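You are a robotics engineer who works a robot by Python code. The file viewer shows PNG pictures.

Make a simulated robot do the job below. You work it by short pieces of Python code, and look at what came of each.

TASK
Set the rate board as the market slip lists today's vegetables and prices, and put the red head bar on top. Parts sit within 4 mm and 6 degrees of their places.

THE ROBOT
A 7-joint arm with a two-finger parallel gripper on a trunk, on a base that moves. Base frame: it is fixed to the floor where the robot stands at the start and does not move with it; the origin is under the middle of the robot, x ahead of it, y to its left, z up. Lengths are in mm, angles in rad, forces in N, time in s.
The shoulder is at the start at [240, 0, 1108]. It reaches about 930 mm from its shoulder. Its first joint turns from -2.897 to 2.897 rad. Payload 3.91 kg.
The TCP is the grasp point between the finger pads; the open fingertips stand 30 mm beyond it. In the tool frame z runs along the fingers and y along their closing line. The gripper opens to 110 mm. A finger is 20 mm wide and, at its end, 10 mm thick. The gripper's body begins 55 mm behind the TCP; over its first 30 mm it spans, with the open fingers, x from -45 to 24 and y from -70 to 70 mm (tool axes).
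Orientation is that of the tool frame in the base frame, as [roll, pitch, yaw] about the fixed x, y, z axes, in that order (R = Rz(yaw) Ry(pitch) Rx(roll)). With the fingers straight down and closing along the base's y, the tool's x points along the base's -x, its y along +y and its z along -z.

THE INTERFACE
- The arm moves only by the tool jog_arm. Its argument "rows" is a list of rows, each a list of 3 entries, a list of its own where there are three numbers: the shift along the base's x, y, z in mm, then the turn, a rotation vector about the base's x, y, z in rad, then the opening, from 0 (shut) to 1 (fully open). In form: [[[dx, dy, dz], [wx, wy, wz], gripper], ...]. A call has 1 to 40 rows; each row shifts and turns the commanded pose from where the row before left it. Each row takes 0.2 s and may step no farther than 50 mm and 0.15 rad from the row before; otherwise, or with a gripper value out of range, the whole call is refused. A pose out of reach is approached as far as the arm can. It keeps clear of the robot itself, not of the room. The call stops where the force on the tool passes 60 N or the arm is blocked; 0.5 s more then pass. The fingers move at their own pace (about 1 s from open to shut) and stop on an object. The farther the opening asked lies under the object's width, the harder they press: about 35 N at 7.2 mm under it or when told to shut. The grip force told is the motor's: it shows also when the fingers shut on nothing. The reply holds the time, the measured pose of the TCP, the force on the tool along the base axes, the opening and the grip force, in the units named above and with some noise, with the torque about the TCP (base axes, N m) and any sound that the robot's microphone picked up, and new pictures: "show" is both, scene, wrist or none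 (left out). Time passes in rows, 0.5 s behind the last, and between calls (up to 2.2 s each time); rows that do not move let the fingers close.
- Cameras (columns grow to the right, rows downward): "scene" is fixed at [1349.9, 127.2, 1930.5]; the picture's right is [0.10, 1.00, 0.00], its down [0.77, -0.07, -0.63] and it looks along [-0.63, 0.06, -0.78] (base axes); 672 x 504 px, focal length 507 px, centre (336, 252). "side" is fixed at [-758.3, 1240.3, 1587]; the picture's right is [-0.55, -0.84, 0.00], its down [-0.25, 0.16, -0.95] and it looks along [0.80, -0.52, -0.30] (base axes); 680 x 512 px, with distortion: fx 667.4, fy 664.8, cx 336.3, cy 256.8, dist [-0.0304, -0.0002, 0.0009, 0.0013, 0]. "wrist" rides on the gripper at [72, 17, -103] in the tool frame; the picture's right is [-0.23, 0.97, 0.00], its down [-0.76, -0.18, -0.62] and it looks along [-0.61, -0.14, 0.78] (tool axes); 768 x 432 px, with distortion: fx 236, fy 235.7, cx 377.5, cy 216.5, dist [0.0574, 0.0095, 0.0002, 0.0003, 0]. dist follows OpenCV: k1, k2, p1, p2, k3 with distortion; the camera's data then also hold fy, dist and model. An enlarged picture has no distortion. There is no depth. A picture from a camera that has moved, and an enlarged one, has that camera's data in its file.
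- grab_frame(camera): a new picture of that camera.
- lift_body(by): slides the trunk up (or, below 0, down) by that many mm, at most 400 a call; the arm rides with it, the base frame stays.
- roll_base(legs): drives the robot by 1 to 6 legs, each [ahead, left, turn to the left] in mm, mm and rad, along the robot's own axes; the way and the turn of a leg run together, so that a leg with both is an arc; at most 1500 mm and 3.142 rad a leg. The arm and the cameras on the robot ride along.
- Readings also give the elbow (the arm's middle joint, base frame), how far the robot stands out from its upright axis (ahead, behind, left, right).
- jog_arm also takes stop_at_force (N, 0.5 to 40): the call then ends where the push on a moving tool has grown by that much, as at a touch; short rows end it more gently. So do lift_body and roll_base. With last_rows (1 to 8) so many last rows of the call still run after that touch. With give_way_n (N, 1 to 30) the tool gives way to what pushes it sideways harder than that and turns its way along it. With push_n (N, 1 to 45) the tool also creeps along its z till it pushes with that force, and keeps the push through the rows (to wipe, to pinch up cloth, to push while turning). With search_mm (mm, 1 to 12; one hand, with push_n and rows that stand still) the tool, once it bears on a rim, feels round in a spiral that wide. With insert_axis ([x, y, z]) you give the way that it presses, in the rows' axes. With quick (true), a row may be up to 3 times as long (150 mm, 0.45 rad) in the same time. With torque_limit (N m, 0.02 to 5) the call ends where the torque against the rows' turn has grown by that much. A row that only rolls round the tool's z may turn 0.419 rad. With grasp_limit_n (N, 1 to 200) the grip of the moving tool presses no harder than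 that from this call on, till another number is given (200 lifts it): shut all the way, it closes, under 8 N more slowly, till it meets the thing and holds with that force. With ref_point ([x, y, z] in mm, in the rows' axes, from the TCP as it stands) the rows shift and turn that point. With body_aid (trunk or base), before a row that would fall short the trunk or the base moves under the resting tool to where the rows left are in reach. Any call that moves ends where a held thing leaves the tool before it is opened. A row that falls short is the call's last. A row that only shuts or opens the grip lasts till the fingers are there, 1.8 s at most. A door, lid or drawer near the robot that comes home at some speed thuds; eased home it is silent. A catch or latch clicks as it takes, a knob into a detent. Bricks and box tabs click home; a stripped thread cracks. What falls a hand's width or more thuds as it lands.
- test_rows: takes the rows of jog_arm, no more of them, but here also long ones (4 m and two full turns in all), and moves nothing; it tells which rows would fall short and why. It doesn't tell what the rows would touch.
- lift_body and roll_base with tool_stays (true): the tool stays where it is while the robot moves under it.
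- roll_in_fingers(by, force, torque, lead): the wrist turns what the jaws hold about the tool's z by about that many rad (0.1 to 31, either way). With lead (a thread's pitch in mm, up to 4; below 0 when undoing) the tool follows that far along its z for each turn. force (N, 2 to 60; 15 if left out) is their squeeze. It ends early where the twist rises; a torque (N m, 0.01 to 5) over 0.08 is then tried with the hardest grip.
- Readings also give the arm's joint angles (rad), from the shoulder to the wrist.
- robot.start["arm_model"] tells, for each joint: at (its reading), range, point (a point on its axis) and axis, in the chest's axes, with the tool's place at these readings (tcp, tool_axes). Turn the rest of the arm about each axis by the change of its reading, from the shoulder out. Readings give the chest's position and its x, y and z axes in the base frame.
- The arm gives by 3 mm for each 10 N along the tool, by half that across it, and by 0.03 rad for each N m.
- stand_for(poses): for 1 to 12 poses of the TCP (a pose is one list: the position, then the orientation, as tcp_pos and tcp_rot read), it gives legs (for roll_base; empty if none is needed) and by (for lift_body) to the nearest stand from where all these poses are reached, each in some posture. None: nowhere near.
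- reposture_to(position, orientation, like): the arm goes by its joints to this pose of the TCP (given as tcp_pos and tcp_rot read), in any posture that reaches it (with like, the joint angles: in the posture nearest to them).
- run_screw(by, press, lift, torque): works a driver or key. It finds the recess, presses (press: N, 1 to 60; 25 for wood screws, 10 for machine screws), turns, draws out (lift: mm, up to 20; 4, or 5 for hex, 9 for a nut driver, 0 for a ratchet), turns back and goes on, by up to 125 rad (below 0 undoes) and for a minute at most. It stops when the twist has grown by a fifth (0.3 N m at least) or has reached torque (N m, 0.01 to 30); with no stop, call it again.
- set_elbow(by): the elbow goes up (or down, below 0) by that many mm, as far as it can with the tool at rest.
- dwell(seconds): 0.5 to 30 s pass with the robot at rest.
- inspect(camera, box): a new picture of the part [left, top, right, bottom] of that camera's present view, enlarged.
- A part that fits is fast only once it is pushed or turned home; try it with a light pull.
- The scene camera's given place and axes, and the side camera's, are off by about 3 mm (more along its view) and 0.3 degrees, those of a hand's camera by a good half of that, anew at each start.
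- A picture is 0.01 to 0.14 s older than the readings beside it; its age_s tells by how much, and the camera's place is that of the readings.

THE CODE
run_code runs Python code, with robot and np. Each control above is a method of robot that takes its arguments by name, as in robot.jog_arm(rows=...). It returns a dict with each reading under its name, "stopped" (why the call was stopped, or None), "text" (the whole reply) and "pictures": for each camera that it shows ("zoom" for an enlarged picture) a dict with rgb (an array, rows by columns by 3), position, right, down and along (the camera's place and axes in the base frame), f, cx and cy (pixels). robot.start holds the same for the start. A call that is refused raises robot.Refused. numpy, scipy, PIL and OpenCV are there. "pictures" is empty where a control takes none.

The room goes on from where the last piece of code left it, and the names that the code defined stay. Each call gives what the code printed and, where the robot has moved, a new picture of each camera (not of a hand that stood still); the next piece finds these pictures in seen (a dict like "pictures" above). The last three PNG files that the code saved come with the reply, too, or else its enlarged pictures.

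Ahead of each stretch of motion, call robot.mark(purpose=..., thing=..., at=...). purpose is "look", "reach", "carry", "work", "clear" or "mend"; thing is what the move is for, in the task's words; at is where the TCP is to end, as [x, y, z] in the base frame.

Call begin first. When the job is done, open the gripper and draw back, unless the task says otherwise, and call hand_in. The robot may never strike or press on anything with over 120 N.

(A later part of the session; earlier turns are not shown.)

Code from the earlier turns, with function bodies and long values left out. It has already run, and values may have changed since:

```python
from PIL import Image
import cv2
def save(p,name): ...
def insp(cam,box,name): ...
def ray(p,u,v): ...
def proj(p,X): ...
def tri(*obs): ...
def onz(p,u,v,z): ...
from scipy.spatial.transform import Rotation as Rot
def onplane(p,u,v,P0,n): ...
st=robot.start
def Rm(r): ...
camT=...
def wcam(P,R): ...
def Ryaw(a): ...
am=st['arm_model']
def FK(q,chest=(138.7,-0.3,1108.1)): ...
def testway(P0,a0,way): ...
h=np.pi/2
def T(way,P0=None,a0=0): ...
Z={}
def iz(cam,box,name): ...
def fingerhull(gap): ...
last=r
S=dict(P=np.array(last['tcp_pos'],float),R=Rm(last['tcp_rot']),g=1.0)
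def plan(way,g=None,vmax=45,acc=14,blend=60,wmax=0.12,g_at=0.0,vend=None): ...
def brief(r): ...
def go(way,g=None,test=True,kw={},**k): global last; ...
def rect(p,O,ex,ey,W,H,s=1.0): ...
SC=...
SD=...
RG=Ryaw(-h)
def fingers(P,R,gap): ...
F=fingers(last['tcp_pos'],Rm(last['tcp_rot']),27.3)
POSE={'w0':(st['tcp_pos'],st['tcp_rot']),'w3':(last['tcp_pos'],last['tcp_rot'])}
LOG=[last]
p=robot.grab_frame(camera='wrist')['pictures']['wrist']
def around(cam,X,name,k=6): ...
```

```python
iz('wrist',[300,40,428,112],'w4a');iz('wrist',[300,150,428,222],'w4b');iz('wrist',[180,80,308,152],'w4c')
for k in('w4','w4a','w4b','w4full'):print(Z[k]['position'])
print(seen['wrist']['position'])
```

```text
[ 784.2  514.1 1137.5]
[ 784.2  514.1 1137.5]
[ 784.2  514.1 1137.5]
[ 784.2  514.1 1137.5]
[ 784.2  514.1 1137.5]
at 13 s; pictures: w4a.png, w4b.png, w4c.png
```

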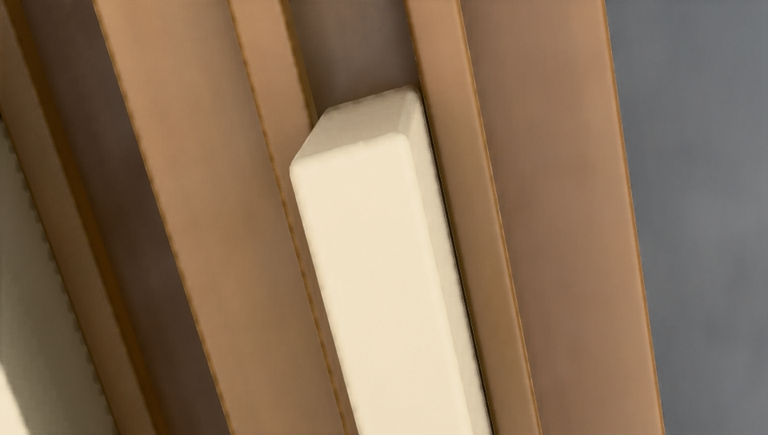

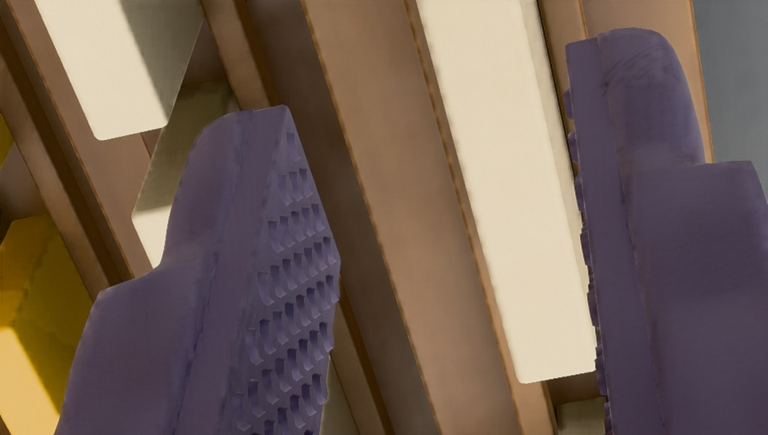

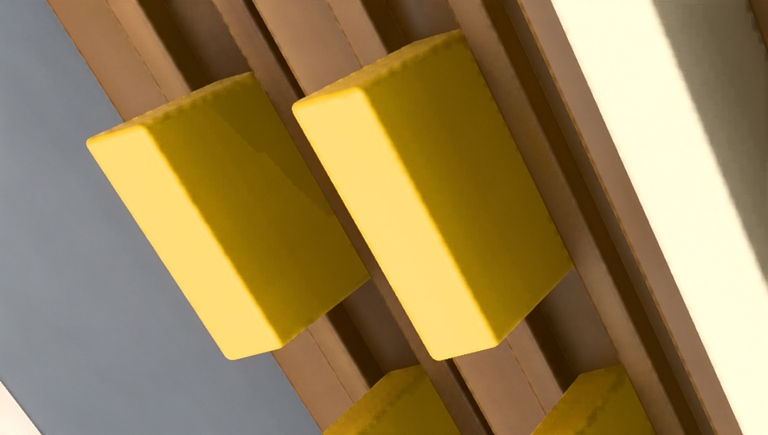

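View /workdir/runs/start0/sb3.png

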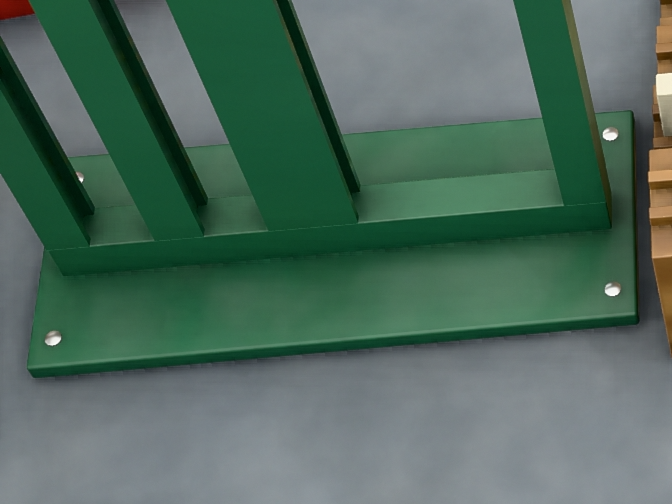

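View /workdir/runs/start0/db3.png

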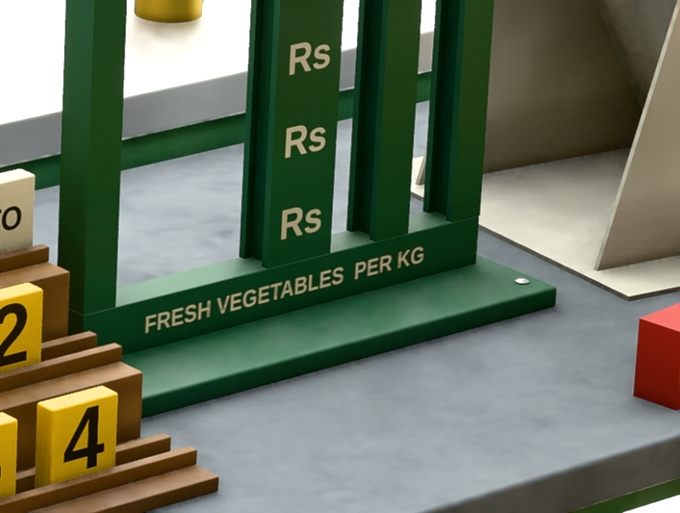

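```python
from scipy.optimize import least_squares
OBS=[]
for k,(n_,cs) in SC.items():
    for i,uv in enumerate(cs):OBS.append((n_,('t',k,i),uv))
for k,(n_,a,b) in SD.items():OBS+=[(n_,('t',k,0),a),(n_,('t',k,1),b)]
for n_,k,i,uv in [('w4a','D2',1,(288,163)),('w4a','D2',2,(407,131)),('w4b','D2',0,(519,385)),('w4b','C3',0,(96,141)),('w4b','C3',3,(168,126)),
 ('w4c','A6',1,(84,140)),('w4c','A6',2,(143,123)),('w4c','A6',0,(228,362)),('w4c','A6',3,(283,347)),('w4c','B6',1,(289,104)),('w4c','B6',2,(359,85)),('w4c','B6',0,(434,363)),('w4c','B6',3,(498,346)),
 ('w0_0','A0',0,(161,258)),('w0_0','A0',2,(268,262)),('w0_0','A0',3,(170,283)),('w0_0','A1',3,(318,253)),('w0_0','A1',2,(417,231)),('w0_0','A2',3,(470,220)),('w0_0','A2',2,(573,198)),('w0_0','A3',3,(627,187)),('w0_0','A3',2,(732,164)),('w0_0','B1',3,(353,424)),('w0_0','B1',2,(452,403)),('w0_0','B2',3,(504,393)),('w0_0','B2',2,(605,372)),('w0_0','B3',3,(659,363)),('w0_0','B3',2,(762,343))]:OBS.append((n_,('t',k,i),uv))
# board: ('b',edge name,side)
for n_,k,sd,uv in [('w3a','L+',-1,(243,212)),('w3a','L-',-1,(296,430)),('w3a','L+',1,(444,154)),('w3a','L-',1,(482,380)),
 ('sb2','L-',-1,(303,116)),('sb2','L+',-1,(367,111)),('sb2','L-',1,(302,168)),('sb2','L+',1,(367,164)),('db1','L-',-1,(135,170)),('db1','L+',1,(73,166)),
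 ('w3c','M+',-1,(390,118)),('w3c','M-',-1,(439,316)),('sb1','M-',-1,(398,151)),('sb1','M+',-1,(533,140)),('sb1','M-',1,(391,204)),('sb1','M+',1,(528,193)),('d3f','M-',-1,(417,373)),('d3f','M+',1,(322,375)),
 ('sb1','N-',-1,(226,164)),('sb1','N+',-1,(301,158)),('sb1','N-',1,(217,217)),('sb1','N+',1,(292,211)),('d3f','N-',-1,(497,361)),('d3f','N+',1,(434,357)),
 ('sb1','R+',-1,(128,171)),('sb1','R-',1,(51,229)),('sb1','R+',1,(119,224)),('d3f','R-',-1,(571,348)),('d3f','R+',1,(513,346))]:OBS.append((n_,('b',k,sd),uv))
for n_,k,uv in [('w3a','pL',(352,273)),('sb2','pL',(338,105)),('db1','pL',(99,132)),('sb1','pR',(59,168)),('d3f','pR',(549,313))]:OBS.append((n_,('pin',k),uv))
for n_,sx,sy,uv in [('w3a',-1,1,(219,171)),('w3a',1,1,(544,76)),('w3b',-1,-1,(383,279)),('w3b',1,-1,(610,232)),('sb3',-1,1,(610,133)),('sb3',1,1,(612,289)),('sb3',1,-1,(53,338)),('db3',-1,-1,(521,281)),('w0_0',-1,1,(84,399))]:OBS.append((n_,('bolt',sx,sy),uv))
for n_,sh,sx,sy,uv in [('w4b','w4',1,-1,(287,104)),('w4b','w4',-1,-1,(341,258)),('w4b','w4',1,1,(565,43)),('s4','w4',-1,-1,(311,186)),('s3f','w3',1,-1,(356,246)),('d4','w4',1,1,(305,226)),('d3f','w3',1,1,(229,280)),('d3f','w3',-1,1,(263,276))]:OBS.append((n_,('f',sh,sx,sy),uv))
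for n_,sh,sy,uv in [('s4','w4',1,(364,272)),('s3f','w3',1,(318,340)),('d4','w4',-1,(365,244)),('d3f','w3',-1,(295,290))]:OBS.append((n_,('fo',sh,sy),uv))
CT=np.stack([camT['right'],camT['down'],camT['along']],1);CP=np.array([72.3,17.4,-103.])
def toolpose(p):
    Rc=np.stack([p['right'],p['down'],p['along']],1);R=Rot.from_matrix(Rc@CT.T).as_matrix();return p['position']-R@CP,R
SH={'w0':toolpose(Z['w0_0']),'w3':toolpose(Z['w3a']),'w4':toolpose(Z['w4a'])}
for k in SH:print(k,SH[k][0].round(1),Rot.from_matrix(SH[k][1]).as_euler('xyz').round(4),POSE[k])
par={}
def add(k,v,s): par[k]=(np.atleast_1d(np.array(v,float)),np.atleast_1d(np.array(s,float))*np.ones(np.size(v)))
for c in('scene','side'):add(c,np.zeros(6),[4,4,4,.005,.005,.005])
add('wrist',np.zeros(6),[2,2,2,.003,.003,.003])
for c in('scene','side','wrist'):add('f'+c,0,0.003)
for k in SH:add('sh'+k,np.zeros(6),[.5,.5,.5,.001,.001,.001])
zr=dict(A=874,B=908,C=942,D=976)
for k in zr:add('z'+k,zr[k],50)
for k,(n_,cs) in SC.items():
    c=np.mean([onz(Z[n_],*uv,zr[k[0]]+8) for uv in cs],0);add(k,[c[0],c[1],0],[50,50,0.01])
add('dim',[40,110,12],[1,1,1]);add('B',[713,0,1135,11,1153],[50,.02,50,5,50])
for k,y in {'L+':22,'L-':-2,'M+':-103,'M-':-147,'N+':-179,'N-':-203,'R+':-235,'R-':-257,'pL':13,'pR':-249}.items():add(k,y,50)
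add('bolt',[48,135,-118,833],50);add('fin',[10,0.5,30,8,29],[.5,.7,.7,2,2])
keys=list(par);idx={};o=0
for k in keys:idx[k]=slice(o,o+len(par[k][0]));o+=len(par[k][0])
x0=np.concatenate([par[k][0] for k in keys]);sg=np.concatenate([par[k][1] for k in keys])
def unpack(x):return {k:(x[idx[k]] if len(par[k][0])>1 else x[idx[k]][0]) for k in keys}
def shot(V,k):
    P,R=SH[k];d=V['sh'+k];return P+d[:3],Rot.from_rotvec(d[3:]).as_matrix()@R
def fixcam(V,p,cam,sh=None):
    q=dict(p);d=V[cam];Rc=np.stack([p['right'],p['down'],p['along']],1)
    if cam=='wrist':
        P,R=shot(V,sh) if sh else toolpose(p)
        q['position']=P+R@(CP+d[:3]);Rc=R@Rot.from_rotvec(d[3:]).as_matrix()@CT
    else:
        q['position']=p['position']+d[:3];Rc=Rot.from_rotvec(d[3:]).as_matrix()@Rc
    q['right'],q['down'],q['along']=Rc.T;q['f']=p['f']*(1+V['f'+cam])
    if 'fy' in p:q['fy']=p['fy']*(1+V['f'+cam])
    return q
def bpt(V,dx,y,z):
    B=V['B'];return np.array([B[0]+dx-B[1]*(y+118),y+B[1]*dx,z])
def point(V,d):
    if d[0]=='t':
        k=d[1];t=V[k];W=V['dim'][0 if k[0] in'AB' else 1]/2;Tk=V['dim'][2]/2;sx,sy=[(-1,-1),(-1,1),(1,1),(1,-1)][d[2]]
        return np.array([t[0]+sx*Tk-t[2]*sy*W,t[1]+sy*W+t[2]*sx*Tk,V['z'+k[0]]])
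    if d[0]=='b':return bpt(V,d[2]*V['B'][3],V[d[1]],V['B'][2])
    if d[0]=='pin':return bpt(V,0,V[d[1]],V['B'][4])
    if d[0]=='bolt':b=V['bolt'];return bpt(V,d[1]*b[0],b[2]+d[2]*b[1],b[3])
    P,R=shot(V,d[1]);f=V['fin']
    if d[0]=='f':return P+R@[d[2]*f[0],d[3]*(13.65+f[1]),f[2]]
    return P+R@[0,d[2]*(13.65+f[3]),f[4]]
def resid(x):
    V=unpack(x0+x*sg);cams={n_:fixcam(V,Z[n_],Z[n_]['cam'],n_[:2] if Z[n_]['cam']=='wrist' else None) for n_ in {o[0] for o in OBS}}
    r=[]
    for n_,d,uv in OBS:
        q=cams[n_];X=point(V,d)-q['position'];zc=X@q['along']
        s_=2.0 if d[0] in('f','fo') or n_[0]=='w' else 1.0
        r+=[(q['f']*(X@q['right'])/zc+q['cx']-uv[0])/s_,(q['f']*(X@q['down'])/zc+q['cy']-uv[1])/s_]
    return np.r_[r,x]
sol=least_squares(resid,np.zeros(len(x0)),loss='soft_l1',f_scale=1.5,max_nfev=25,x_scale='jac');V=unpack(x0+sol.x*sg)
np.set_printoptions(suppress=True,precision=4,linewidth=160)
for k in keys:print(k,np.round(V[k],4))
r=sol.fun[:2*len(OBS)].reshape(-1,2);print('rms',r.std())
for o_,e_ in zip(OBS,r):
    if np.abs(e_).max()>1.8:print(o_,e_.round(1))
```

```text
w0 [ 416.8  239.6 1258.9] [ 3.141 -0.     3.141] ([418.3, 238.7, 1258.5], [3.141, 0.0, 3.141])
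w3 [ 705.3  -43.5 1225.9] [-3.1387 -0.0048  1.5701] ([705.1, -44.9, 1223.5], [-3.137, -0.006, 1.57])
w4 [ 767.   441.8 1034.5] [ 3.1406e+00 -1.0000e-04  1.5718e+00] ([768.0, 441.0, 1033.2], [3.141, 0.001, 1.57])
scene [-1.6485  3.6022  2.1288 -0.0031 -0.0072  0.0013]
side [ 0.127  -0.3122 -0.5138  0.0009  0.0032  0.0015]
wrist [-1.163   1.1358  0.7426  0.0015 -0.0032  0.0009]
fscene 0.0008
fside -0.0004
fwrist 0.0014
shw0 [ 0.1301  0.0593 -0.0354  0.0002 -0.0001 -0.0002]
shw3 [ 0.1005 -0.4961 -0.8125 -0.0004  0.0001  0.0003]
shw4 [-0.2185  0.3419  0.8511  0.0002  0.0004 -0.0001]
zA 873.8353
zB 907.7205
zC 942.124
zD 976.0089
A0 [596.4828 111.8823  -0.0025]
A1 [596.5946 171.9817  -0.0032]
A2 [596.5675 231.8961  -0.0029]
A3 [596.4339 291.8552  -0.0001]
B0 [654.5467 112.2871  -0.0072]
B1 [654.5452 172.1607  -0.0042]
B2 [654.3731 232.0739  -0.0033]
C0 [712.5733 107.5891  -0.0036]
C1 [712.2902 230.7611  -0.0005]
D0 [770.3601 142.4485  -0.0007]
A4 [596.1278 352.1062  -0.0043]
A5 [596.0773 412.0389  -0.0042]
B3 [654.0784 292.0653  -0.0012]
B4 [654.034  352.1736  -0.0021]
B5 [653.866  412.2992  -0.0032]
C2 [712.0353 354.0165  -0.0002]
D1 [770.275  292.4213   0.0001]
A6 [595.8547 472.288   -0.0025]
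B6 [653.6855 472.3402  -0.002 ]
C3 [711.9087 477.4123  -0.0005]
D2 [769.9659 442.5117   0.0001]
dim [ 40.0185 109.8701  11.5589]
B [ 716.3492    0.0013 1136.8739   10.9575 1154.7236]
L+ 19.8202
L- -1.4171
M+ -103.4545
M- -147.6366
N+ -179.2359
N- -203.2697
R+ -234.8148
R- -255.905
pL 13.1427
pR -249.1853
bolt [  45.1418  137.5394 -118.4202  833.519 ]
fin [ 9.7006  0.7387 29.8199  9.2926 30.1501]
rms 0.5561445949964798
('dr1', ('t', 'D2', 1), (103, 120)) [-0.5  2. ]
at 13 s; pictures: none, as the robot has not moved
```

```python
S['P']=S['P']+[0.6,1.0,0.2]
COL=dict(name=(716.3,-52.4),tens=(716.4,-163.4),units=(716.5,-219.0));ZT=1136.9
GD=10  # TCP above tile top
def tile(k):return np.array([V[k][0],V[k][1],V['z'+k[0]]+GD])
def grip(g,**kw):
    global last
    last=robot.jog_arm(rows=[[[0,0,0],[0,0,0],g]],**kw);S['g']=g;brief(last);LOG.append(last);return last
def cz(cam,X,name,k=6):
    p=around(cam,X,name,k);return fixcam(V,p,cam)
P=tile('D2');robot.mark(purpose='reach',thing='CHILLI name tile',at=list(P))
go([(P+[0,0,26],None,8),(P,None)],acc=8)
grip(0,grasp_limit_n=20)
assert 8<last['finger_gap']<14
x,y=COL['name'];robot.mark(purpose='carry',thing='CHILLI name tile',at=[x,y,1095])
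go([(P+[0,0,80],None,45),((x,150,1245),None,80),((x,y,1245),None,25),((x,y,1199),None)],vend=9);LOG.append(last)
a=cz('scene',[x,y,1160],'s5');b=cz('side',[x,y,1160],'d5');c=fixcam(V,iz('wrist',[250,50,506,194],'w5'),'wrist')
print(toolpose(Z['w5'])[0])
```

```text
t 14.1 stop None P [769.5, 438.4, 985.7] rot [3.139, 0.001, 1.57] F [0.3, -0.5, 0.3] T [0.04, 0.0, 0.0] gap 27.3 gf 0.1 q [-0.291, 1.689, -1.749, 0.819, -1.363, 1.524, -0.478] elb [572.3, 136.9, 1202.1]
t 15.4 stop None P [769.6, 438.5, 985.8] rot [3.139, 0.0, 1.57] F [0.6, 0.1, -0.2] T [0.01, -0.01, -0.01] gap 10.8 gf 17.9 q [-0.291, 1.689, -1.749, 0.817, -1.363, 1.524, -0.478] elb [572.3, 136.9, 1202.1]
t 19.4 stop None P [716.9, -54.5, 1198.3] rot [3.139, 0.0, 1.57] F [0.1, -0.2, -0.3] T [-0.03, -0.02, -0.01] gap 10.8 gf 17.6 q [1.021, 1.929, -1.262, 1.669, -1.175, 1.822, -0.817] elb [442.2, -266.9, 1297.8]
[ 716.3417  -53.8587 1198.6472]
at 19 s; pictures: scene, wrist, side, s5.png, d5.png, w5.png
```

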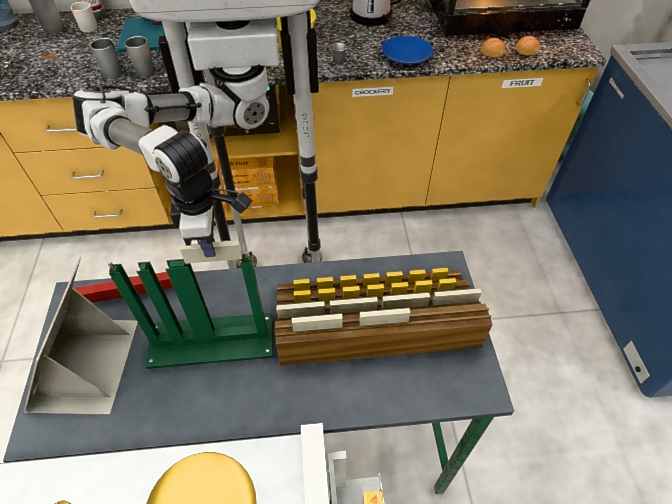

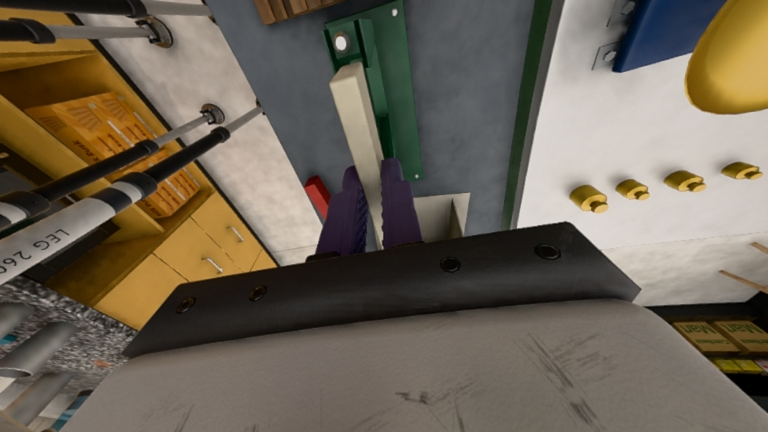

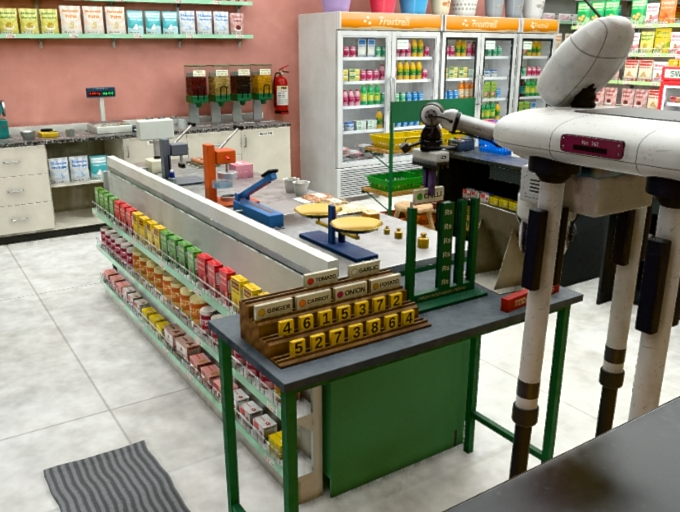

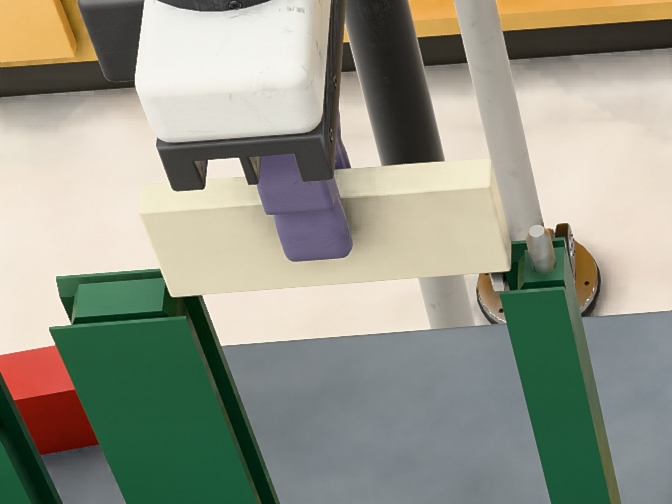

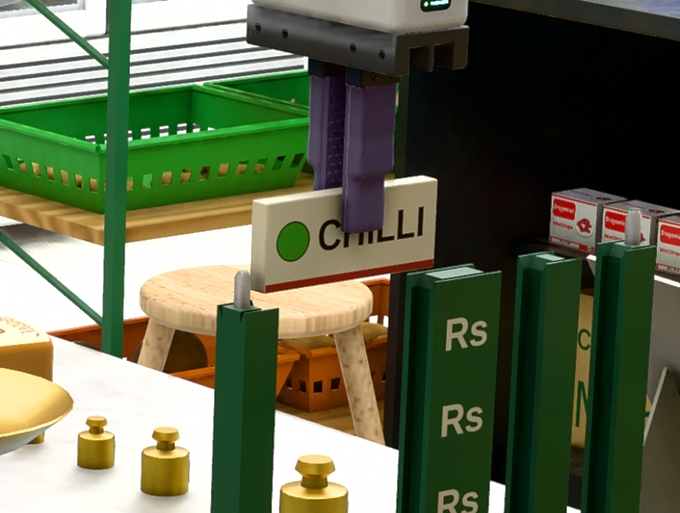

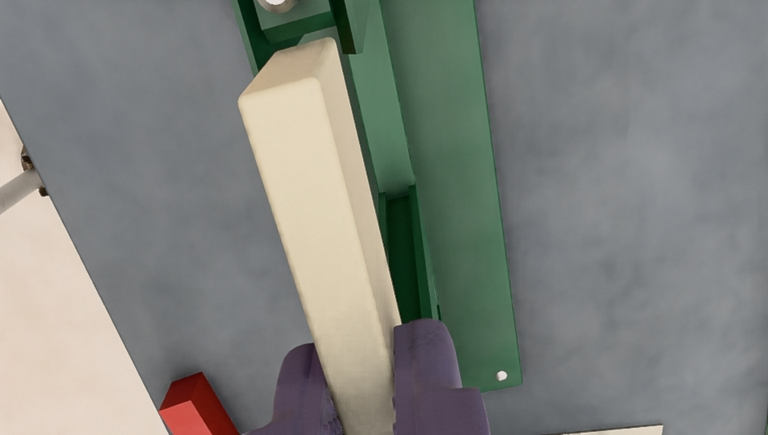

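```python
for uv in[(141,214),(490,188),(171,298),(510,271)]:print('s',onplane(a,*uv,[722.2,0,0],[1,0,0]))
for uv in[(437,179),(265,204),(434,267),(265,293)]:print('d',onplane(b,*uv,[710.4,0,0],[1,0,0]))
print('tri',tri((a,139,186),(b,437,179)),tri((a,489,158),(b,265,204),(c,237,98)),tri((a,490,188),(b,252,199),(c,319,76)))
print('finger',onplane(a,322,260,[731.5,0,0],[1,0,0]))
def boxedges(C,W,Tk=11.8,H=46):
    c=np.array([[sx*Tk/2,sy*W/2,z] for sx in(-1,1) for sy in(-1,1) for z in(0,-H)])+C
    return [(c[i],c[j]) for i in range(8) for j in range(i) if bin(i^j).count('1')==1]
def overlay(q,edges,col=(255,0,255)):
    im=np.ascontiguousarray(q['rgb']).copy()
    for A,B in edges:
        uv=(proj(q,[A,B])*16).round().astype(int);cv2.line(im,tuple(uv[0]),tuple(uv[1]),col,1,cv2.LINE_AA,4)
    return im
def boardedges():
    return [(point(V,('b',k+'+',s_)),point(V,('b',k+'-',s_))) for k in'LMNR' for s_ in(-1,1)]
E=boxedges(S['P']-[0,0,GD],110)+boardedges()
Image.fromarray(np.hstack([overlay(a,E),overlay(b,E)[:504]])).save('o.png')
w3=fixcam(V,Z['w3a'],'wrist','w3')
print([onz(w3,*uv,ZT) for uv in[(253,210),(304,428),(433,158),(470,382),(281,202),(405,166),(312,342),(431,310)]])
print([onz(w3,*uv,ZT-8) for uv in[(321,364),(436,333)]])
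```

```text
s [ 722.2 -106.6 1185.7]
s [ 722.2    2.7 1185.6]
s [ 722.2 -107.4 1142. ]
s [ 722.2    2.7 1142.6]
d [ 710.4 -105.1 1188.1]
d [ 710.4    5.4 1188. ]
d [ 710.4 -106.1 1143.2]
d [ 710.4    3.3 1143.7]
tri (array([ 712.6, -107.4, 1187.6]), [0.3, 0.3]) (array([ 711.5,    3.1, 1187.8]), [0.7, 1.1, 0.8]) (array([ 723.1,    2.9, 1187.6]), [0.6, 0.3, 0.6])
finger [ 731.5  -53.1 1167.3]
[array([ 706.3,   19.8, 1136.9]), array([ 706.2,   -1.5, 1136.9]), array([ 726.1,   19.7, 1136.9]), array([ 725.9,   -1.3, 1136.9]), array([ 709.4,   19.8, 1136.9]), array([ 723. ,   19.8, 1136.9]), array([ 709.3,    6.6, 1136.9]), array([ 723. ,    6.5, 1136.9])]
[array([ 709.1,    3.4, 1128.9]), array([ 723. ,    3.3, 1128.9])]
at 19 s; pictures: o.png
```

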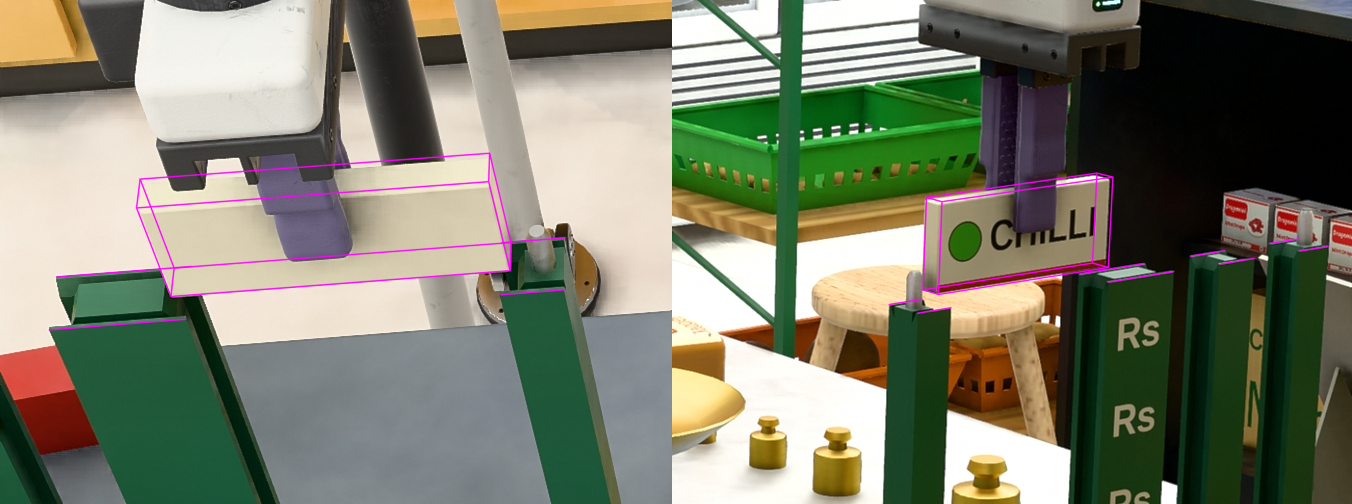

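```python
print('sill',onplane(fixcam(V,Z['sb3'],'scene'),358,222,[727.3,0,0],[1,0,0]),onplane(fixcam(V,Z['db3'],'side'),264,269,[705.3,0,0],[1,0,0]))
go([((715.4,-52.5,1194),None,3),((715.4,-52.5,1091),None)],vmax=10,acc=5,kw=dict(stop_at_force=8));LOG.append(last)
a=cz('scene',[x,y,1090],'s6',4);b=cz('side',[x,y,1100],'d6');c=fixcam(V,iz('wrist',[200,20,520,200],'w6'),'wrist')
```

```text
sill [ 727.3 -103.4  861.8] [ 705.3 -101.8  860.8]
t 24.1 stop None P [714.9, -53.9, 1092.1] rot [3.138, 0.002, 1.571] F [5.0, -2.5, 2.9] T [0.0, -0.06, 0.03] gap 10.8 gf 17.5 q [1.058, 1.794, -1.398, 1.831, -1.314, 1.672, -0.764] elb [443.1, -286.7, 1248.5]
at 24 s; pictures: scene, wrist, side, s6.png, d6.png, w6.png
```

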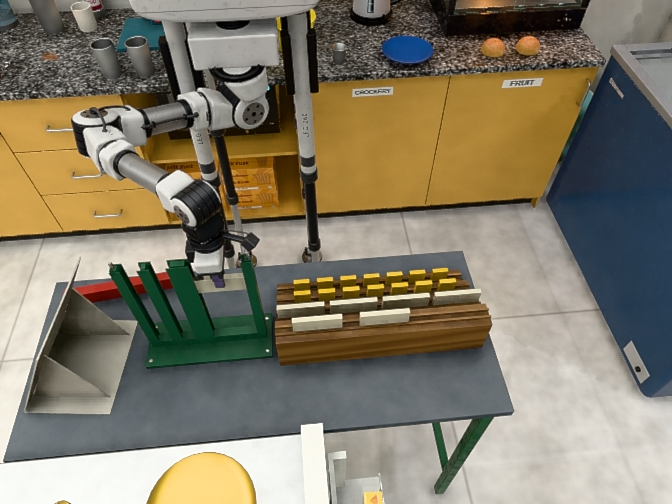

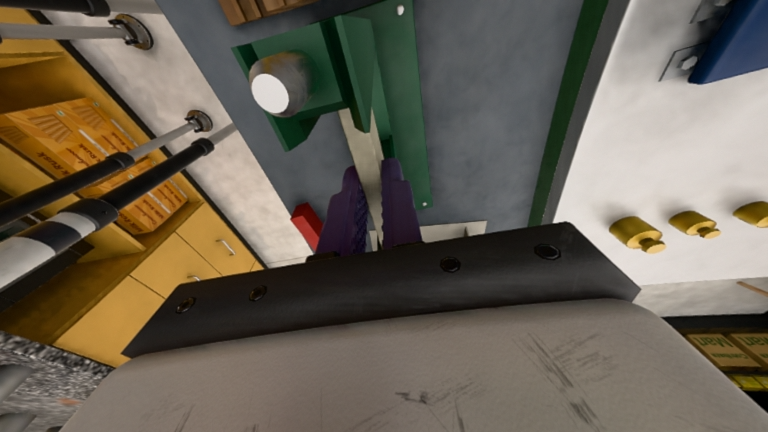

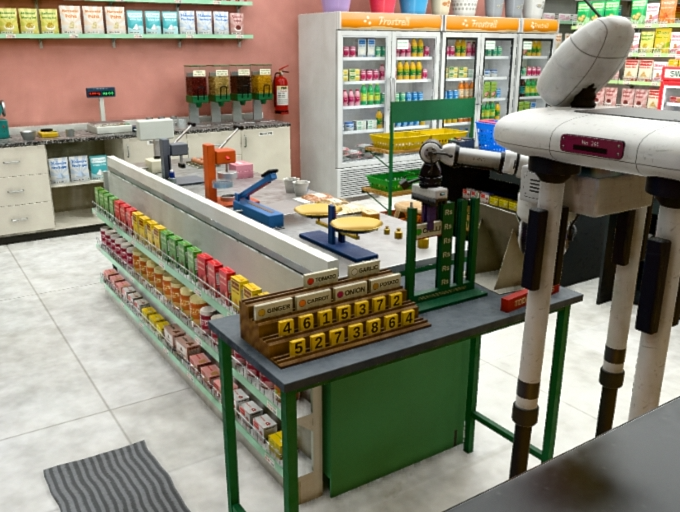

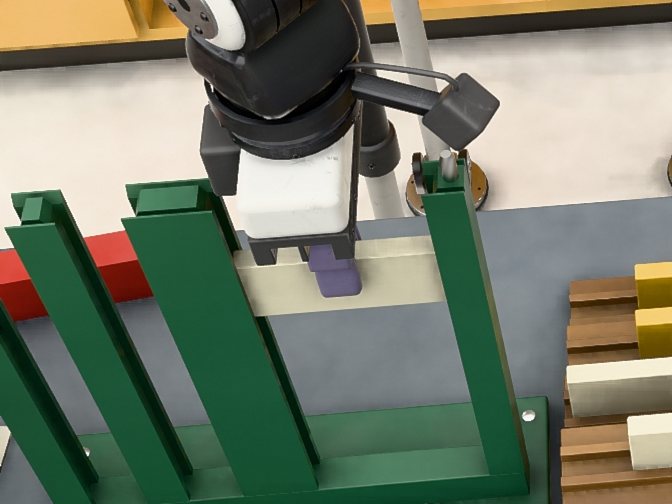

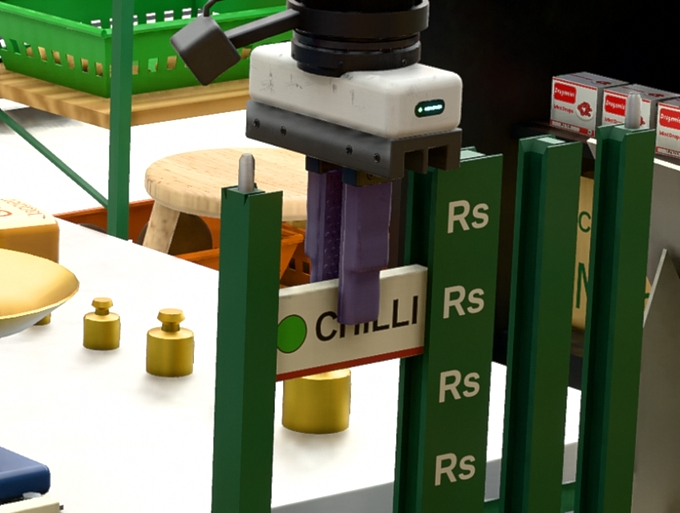

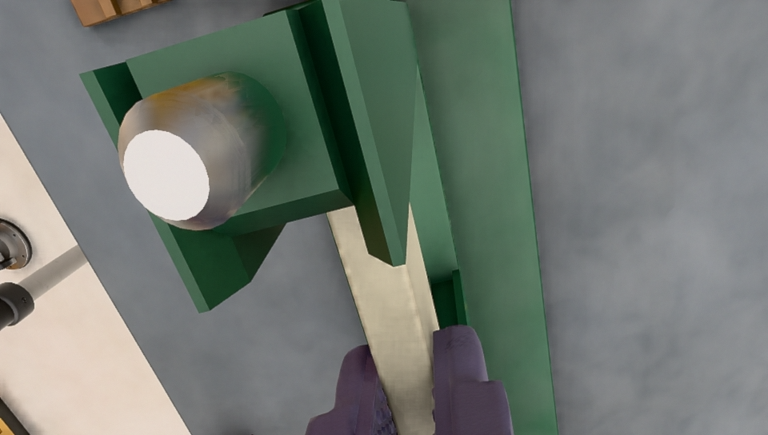

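```python
robot.mark(purpose='clear',thing='CHILLI name tile',at=[x,y,1205])
r=grip(0.24);print(r['text'])
b=cz('side',[716,-118,990],'d7',4)
```

```text
t 25.3 stop None P [715.0, -54.0, 1091.9] rot [3.138, 0.002, 1.571] F [0.0, -0.5, 0.2] T [0.01, 0.0, 0.01] gap 26.0 gf 0.1 q [1.058, 1.794, -1.4, 1.829, -1.314, 1.672, -0.766] elb [441.5, -285.7, 1253.3]
time_s: 25.3
tcp_pos: [715.0, -54.0, 1091.9]
tcp_rot: [3.138, 0.002, 1.571]
wrist_force: [0.0, -0.5, 0.2]
mean force: [0.37, 0.14, 0.14]
ft_torque: [0.01, 0.0, 0.01]
finger_gap: 26.0
gripper_force: 0.1
joint angles: [1.058, 1.794, -1.4, 1.829, -1.314, 1.672, -0.766]
elbow: [441.5, -285.7, 1253.3]
joints allow a turn about the tool's z of: [3.84, -2.269]
trunk travel left (down, up): [-679.0, 3.0]
robot x, y, heading: [2.1, -0.1, -0.003]
stands out: [771.0, 340.0, 340.0, 358.0]
chest position: [140.4, 1.1, 1163.8]
chest axes: [[1.0, 0.0, 0.0], [0.0, 1.0, 0.0], [0.0, 0.0, 1.0]]
heard: thud
at 25 s; pictures: scene, wrist, side, d7.png
```

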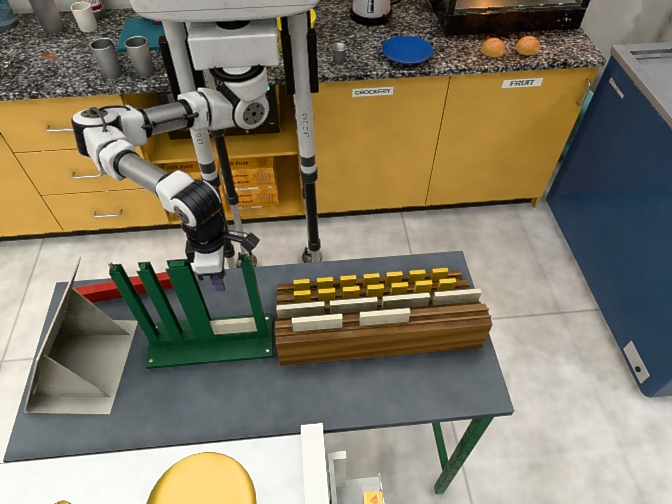

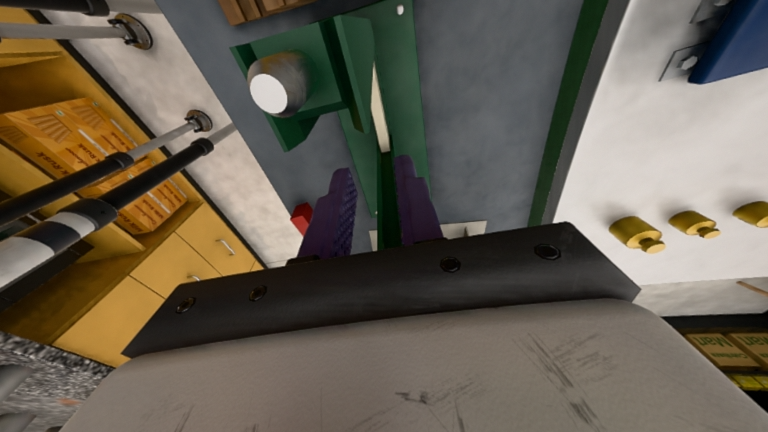

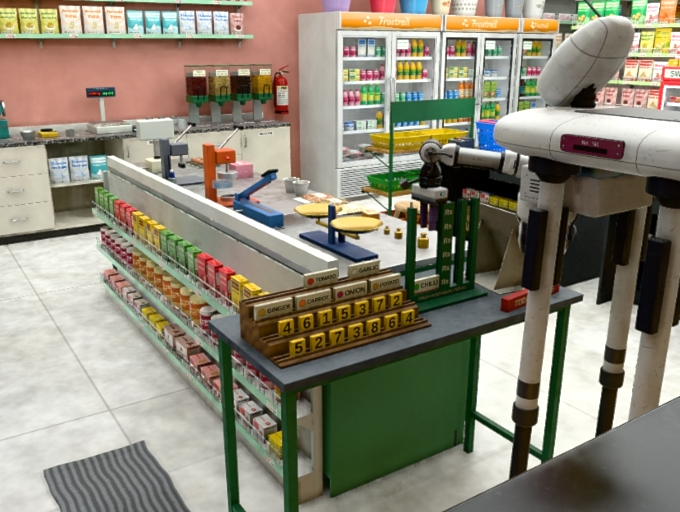

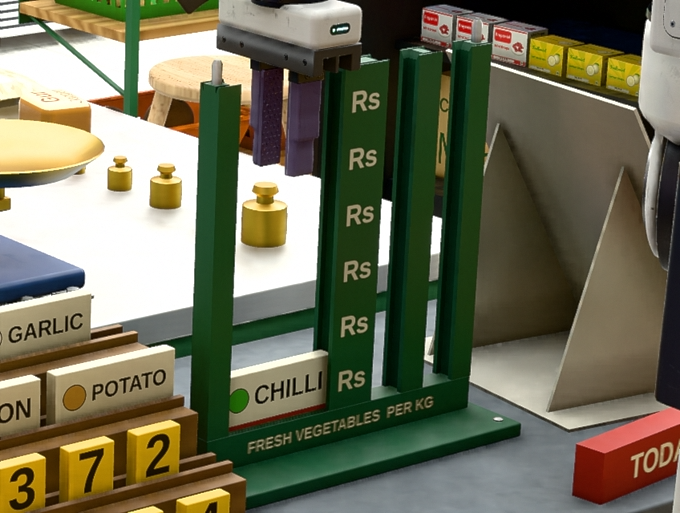

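```python
CH=np.array([140.0,0.3,1163.3])
AX=[np.array(a)/np.linalg.norm(a) for a in am['axis']]
def FKJ(q):
    R=np.eye(3);t=np.zeros(3);pts=[];ax=[]
    for i in range(7):
        p=np.array(am['point'][i]);pts.append(R@p+t);ax.append(R@AX[i])
        Ri=Rot.from_rotvec(AX[i]*(q[i]-am['at'][i])).as_matrix();t=R@(p-Ri@p)+t;R=R@Ri
    P=R@np.array(am['tcp'])+t
    J=np.array([np.r_[np.cross(a,P-p)/1000,a] for a,p in zip(ax,pts)]).T
    return np.array(pts+[P])+CH,R@np.array(am['tool_axes']).T,J
def ik(q,P,R):
    q=np.array(q,float)
    for _ in range(4):
        pts,Rq,J=FKJ(q);e=np.r_[(P-pts[-1])/1000,Rot.from_matrix(R@Rq.T).as_rotvec()];q+=np.linalg.pinv(J)@e
    return q
def boxd(X,lo,hi):return np.linalg.norm(np.maximum(np.maximum(np.array(lo)-X,X-np.array(hi)),0),axis=-1)
def clear(q):
    pts=FKJ(q)[0];t=np.linspace(0,1,20)[:,None];out=[]
    for A,B,r in[(pts[3],pts[4],55),(pts[4],pts[4]*.7+pts[5]*.3,50),(pts[4],pts[5],32),(pts[4]*.3+pts[5]*.7,pts[5],45),(pts[5],pts[6],50)]:
        X=A+(B-A)*t;out.append(min(boxd(X,[705,-256,820],[727,20,1155]).min(),boxd(X,[625,-385,820],[880,-345,1085]).min())-r)
    return min(out)
def sim(way,q=None,P0=None,**k):
    keep=dict(S)
    if P0 is not None:S['P']=np.array(P0,float)
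    rows,P,R,g,tr=plan(way,**k);q=np.array(last['joint angles'] if q is None else q);Rr=S['R'];S.update(keep);c=[]
    for row,Q in zip(rows,tr):
        Rr=Rot.from_rotvec(row[1]).as_matrix()@Rr;q=ik(q,Q,Rr);c.append(clear(q))
    return q,min(c)
P=tile('D2')
q,c=sim([(P+[0,0,80],None,45),((x,150,1245),None,80),((x,y,1245),None,25),((x,y,1199),None)],LOG[2]['joint angles'],P);print(q,LOG[3]['joint angles'])
q,c=sim([((720,130,1215),RG,120),((766,441,1075),RG,60),((766,441,1035),RG)],LOG[0]['joint angles'],(705,-45,1225));print(q,LOG[1]['joint angles'])
q,c=sim([((715.4,-52.5,1091),None)],LOG[3]['joint angles'],(x,y,1199));print(q,LOG[4]['joint angles'])
def reachway(k,P0=None):
    P=tile(k);P0=S['P'] if P0 is None else P0
    way=[((P0[0],P0[1],1215),None,35)]
    if P[1]>200: way+=[((716+(P[0]-716)*.4,90,1215),None,80),(P+[0,0,95],None,55)]
    else: way+=[((P[0],P[1],1215),None,70)]
    return way+[(P,None)]
for k in sorted(SC):
    q,c=sim(reachway(k));print(k,round(c),q.round(2),FKJ(q)[0][3].round())
```

```text
[ 1.0216  1.938  -1.2659  1.6671 -1.1632  1.8176 -0.8167] [1.021, 1.929, -1.262, 1.669, -1.175, 1.822, -0.817]
[-0.3056  1.7901 -1.8074  0.8019 -1.2497  1.5576 -0.4914] [-0.304, 1.752, -1.724, 0.794, -1.335, 1.592, -0.487]
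[ 1.053   1.7952 -1.4     1.8246 -1.3093  1.6755 -0.7658] [1.058, 1.794, -1.398, 1.831, -1.314, 1.672, -0.764]
A0 34 [ 0.76  1.72 -1.87  2.23 -1.63  1.24 -0.12] [ 522. -222. 1207.]
A1 34 [ 0.57  1.76 -1.89  2.16 -1.59  1.2  -0.01] [ 558. -163. 1221.]
A2 34 [ 0.4   1.72 -1.87  2.06 -1.57  1.23  0.06] [ 582. -109. 1208.]
A3 35 [ 0.23  1.73 -1.88  1.94 -1.53  1.23  0.1 ] [ 595.  -50. 1209.]
A4 35 [ 0.07  1.72 -1.89  1.79 -1.49  1.23  0.11] [ 599.   10. 1205.]
A5 35 [-0.09  1.7  -1.89  1.61 -1.45  1.25  0.1 ] [ 594.   67. 1198.]
A6 35 [-0.26  1.67 -1.89  1.4  -1.41  1.28  0.05] [ 579.  125. 1188.]
B0 28 [ 0.74  1.71 -1.77  2.06 -1.54  1.33 -0.27] [ 527. -216. 1207.]
B1 31 [ 0.57  1.74 -1.79  1.99 -1.5   1.3  -0.18] [ 558. -164. 1217.]
B2 27 [ 0.41  1.73 -1.79  1.9  -1.49  1.31 -0.11] [ 581. -111. 1211.]
B3 27 [ 0.25  1.73 -1.8   1.78 -1.46  1.31 -0.07] [ 594.  -54. 1211.]
B4 34 [ 0.08  1.72 -1.82  1.63 -1.44  1.32 -0.06] [ 599.    5. 1207.]
B5 34 [-0.08  1.7  -1.82  1.45 -1.41  1.34 -0.07] [ 594.   64. 1200.]
B6 35 [-0.26  1.67 -1.83  1.23 -1.39  1.36 -0.12] [ 578.  125. 1190.]
C0 -12 [ 0.7   1.71 -1.69  1.87 -1.47  1.42 -0.42] [ 535. -203. 1209.]
C1 12 [ 0.39  1.73 -1.73  1.71 -1.43  1.4  -0.27] [ 583. -102. 1215.]
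C2 35 [ 0.06  1.72 -1.76  1.43 -1.4   1.41 -0.23] [ 598.   15. 1210.]
C3 34 [-0.32  1.67 -1.78  0.96 -1.37  1.46 -0.31] [ 570.  146. 1191.]
D0 4 [ 0.54  1.73 -1.65  1.61 -1.41  1.48 -0.51] [ 563. -153. 1217.]
D1 25 [ 0.17  1.73 -1.7   1.35 -1.38  1.48 -0.4 ] [ 597.  -24. 1217.]
D2 34 [-0.3   1.68 -1.74  0.8  -1.37  1.53 -0.48] [ 572.  140. 1198.]
at 25 s; pictures: none, as the robot has not moved
```

```python
COL=dict(name=(716.5,-52.8),tens=(716.5,-163.6),units=(716.6,-219.2))
LAB=dict(A0='4',A1='6',A2='8',A3='3',A4='7',A5='2',A6='5',B0='2',B1='7',B2='3',B3='5',B4='1',B5='6',B6='4',C0='POTATO',C1='ONION',C2='CARROT',C3='GINGER',D0='GARLIC',D1='TOMATO',D2='CHILLI')
def thing(k):return (LAB[k]+' name tile') if k[0] in'CD' else 'price digit '+LAB[k]
SILL=861.5;TH=45.0
def relz(col,row):
    return max(dict(name=1091,tens=1098,units=1108)[col],SILL+TH*(row+1)+GD+2.0)
def fetch(k):
    P=tile(k);way=reachway(k);q,c=sim(way);assert c>10,c
    robot.mark(purpose='reach',thing=thing(k),at=[float(v) for v in P])
    go(way,vend=8);LOG.append(last);assert not last['stopped']
    assert np.linalg.norm(last['wrist_force'])<4
    grip(0,grasp_limit_n=20);assert 8<last['finger_gap']<14
def carry(k,col,row):
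    P=tile(k);x,y=COL[col];robot.mark(purpose='carry',thing=thing(k),at=[x,y,relz(col,row)])
    if P[1]>200: way=[(P+[0,0,95],None,55),((x+(P[0]-x)*.4,150 if col=='name' else 120,1232),None,70)]
    else: way=[((P[0],P[1],1232),None,30 if col=='name' else 60)]
    way+=[((x,y,1232),None,18),((x,y,1199),None)]
    q,c=sim(way);assert c>8,c
    go(way,vend=9);LOG.append(last);assert not last['stopped'] and 8<last['finger_gap']<14
def check(col,name='o.png'):
    global qa,qb
    x,y=COL[col];qa=cz('scene',[x,y,1160],'s');qb=cz('side',[x,y,1160],'d')
    E=boxedges(S['P']-[0,0,GD+1],110 if col=='name' else 40,H=45)+boardedges()
    Image.fromarray(np.hstack([overlay(qa,E),overlay(qb,E)[:504]])).save(name)
fetch('B3');carry('B3','tens',0);check('tens')
```

```text
t 29.4 stop None P [654.5, 291.2, 918.2] rot [-3.138, 0.002, 1.57] F [-0.5, 0.5, -0.5] T [-0.02, 0.02, 0.05] gap 26.0 gf 0.1 q [0.26, 1.674, -1.759, 1.778, -1.504, 1.367, -0.068] elb [599.3, -56.7, 1193.3]
t 31.3 stop None P [654.4, 291.2, 918.1] rot [-3.138, 0.002, 1.57] F [-0.3, -0.7, 0.2] T [-0.02, 0.02, 0.03] gap 11.1 gf 17.5 q [0.26, 1.674, -1.759, 1.778, -1.504, 1.367, -0.068] elb [599.3, -56.7, 1193.3]
t 35.6 stop None P [716.1, -164.9, 1200.4] rot [3.142, 0.001, 1.574] F [0.1, -0.7, -0.3] T [0.02, -0.01, 0.03] gap 11.0 gf 20.8 q [1.176, 1.899, -1.264, 1.576, -1.227, 1.861, -1.072] elb [400.5, -298.3, 1291.9]
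at 36 s; pictures: scene, wrist, side, s.png, d.png, o.png
```

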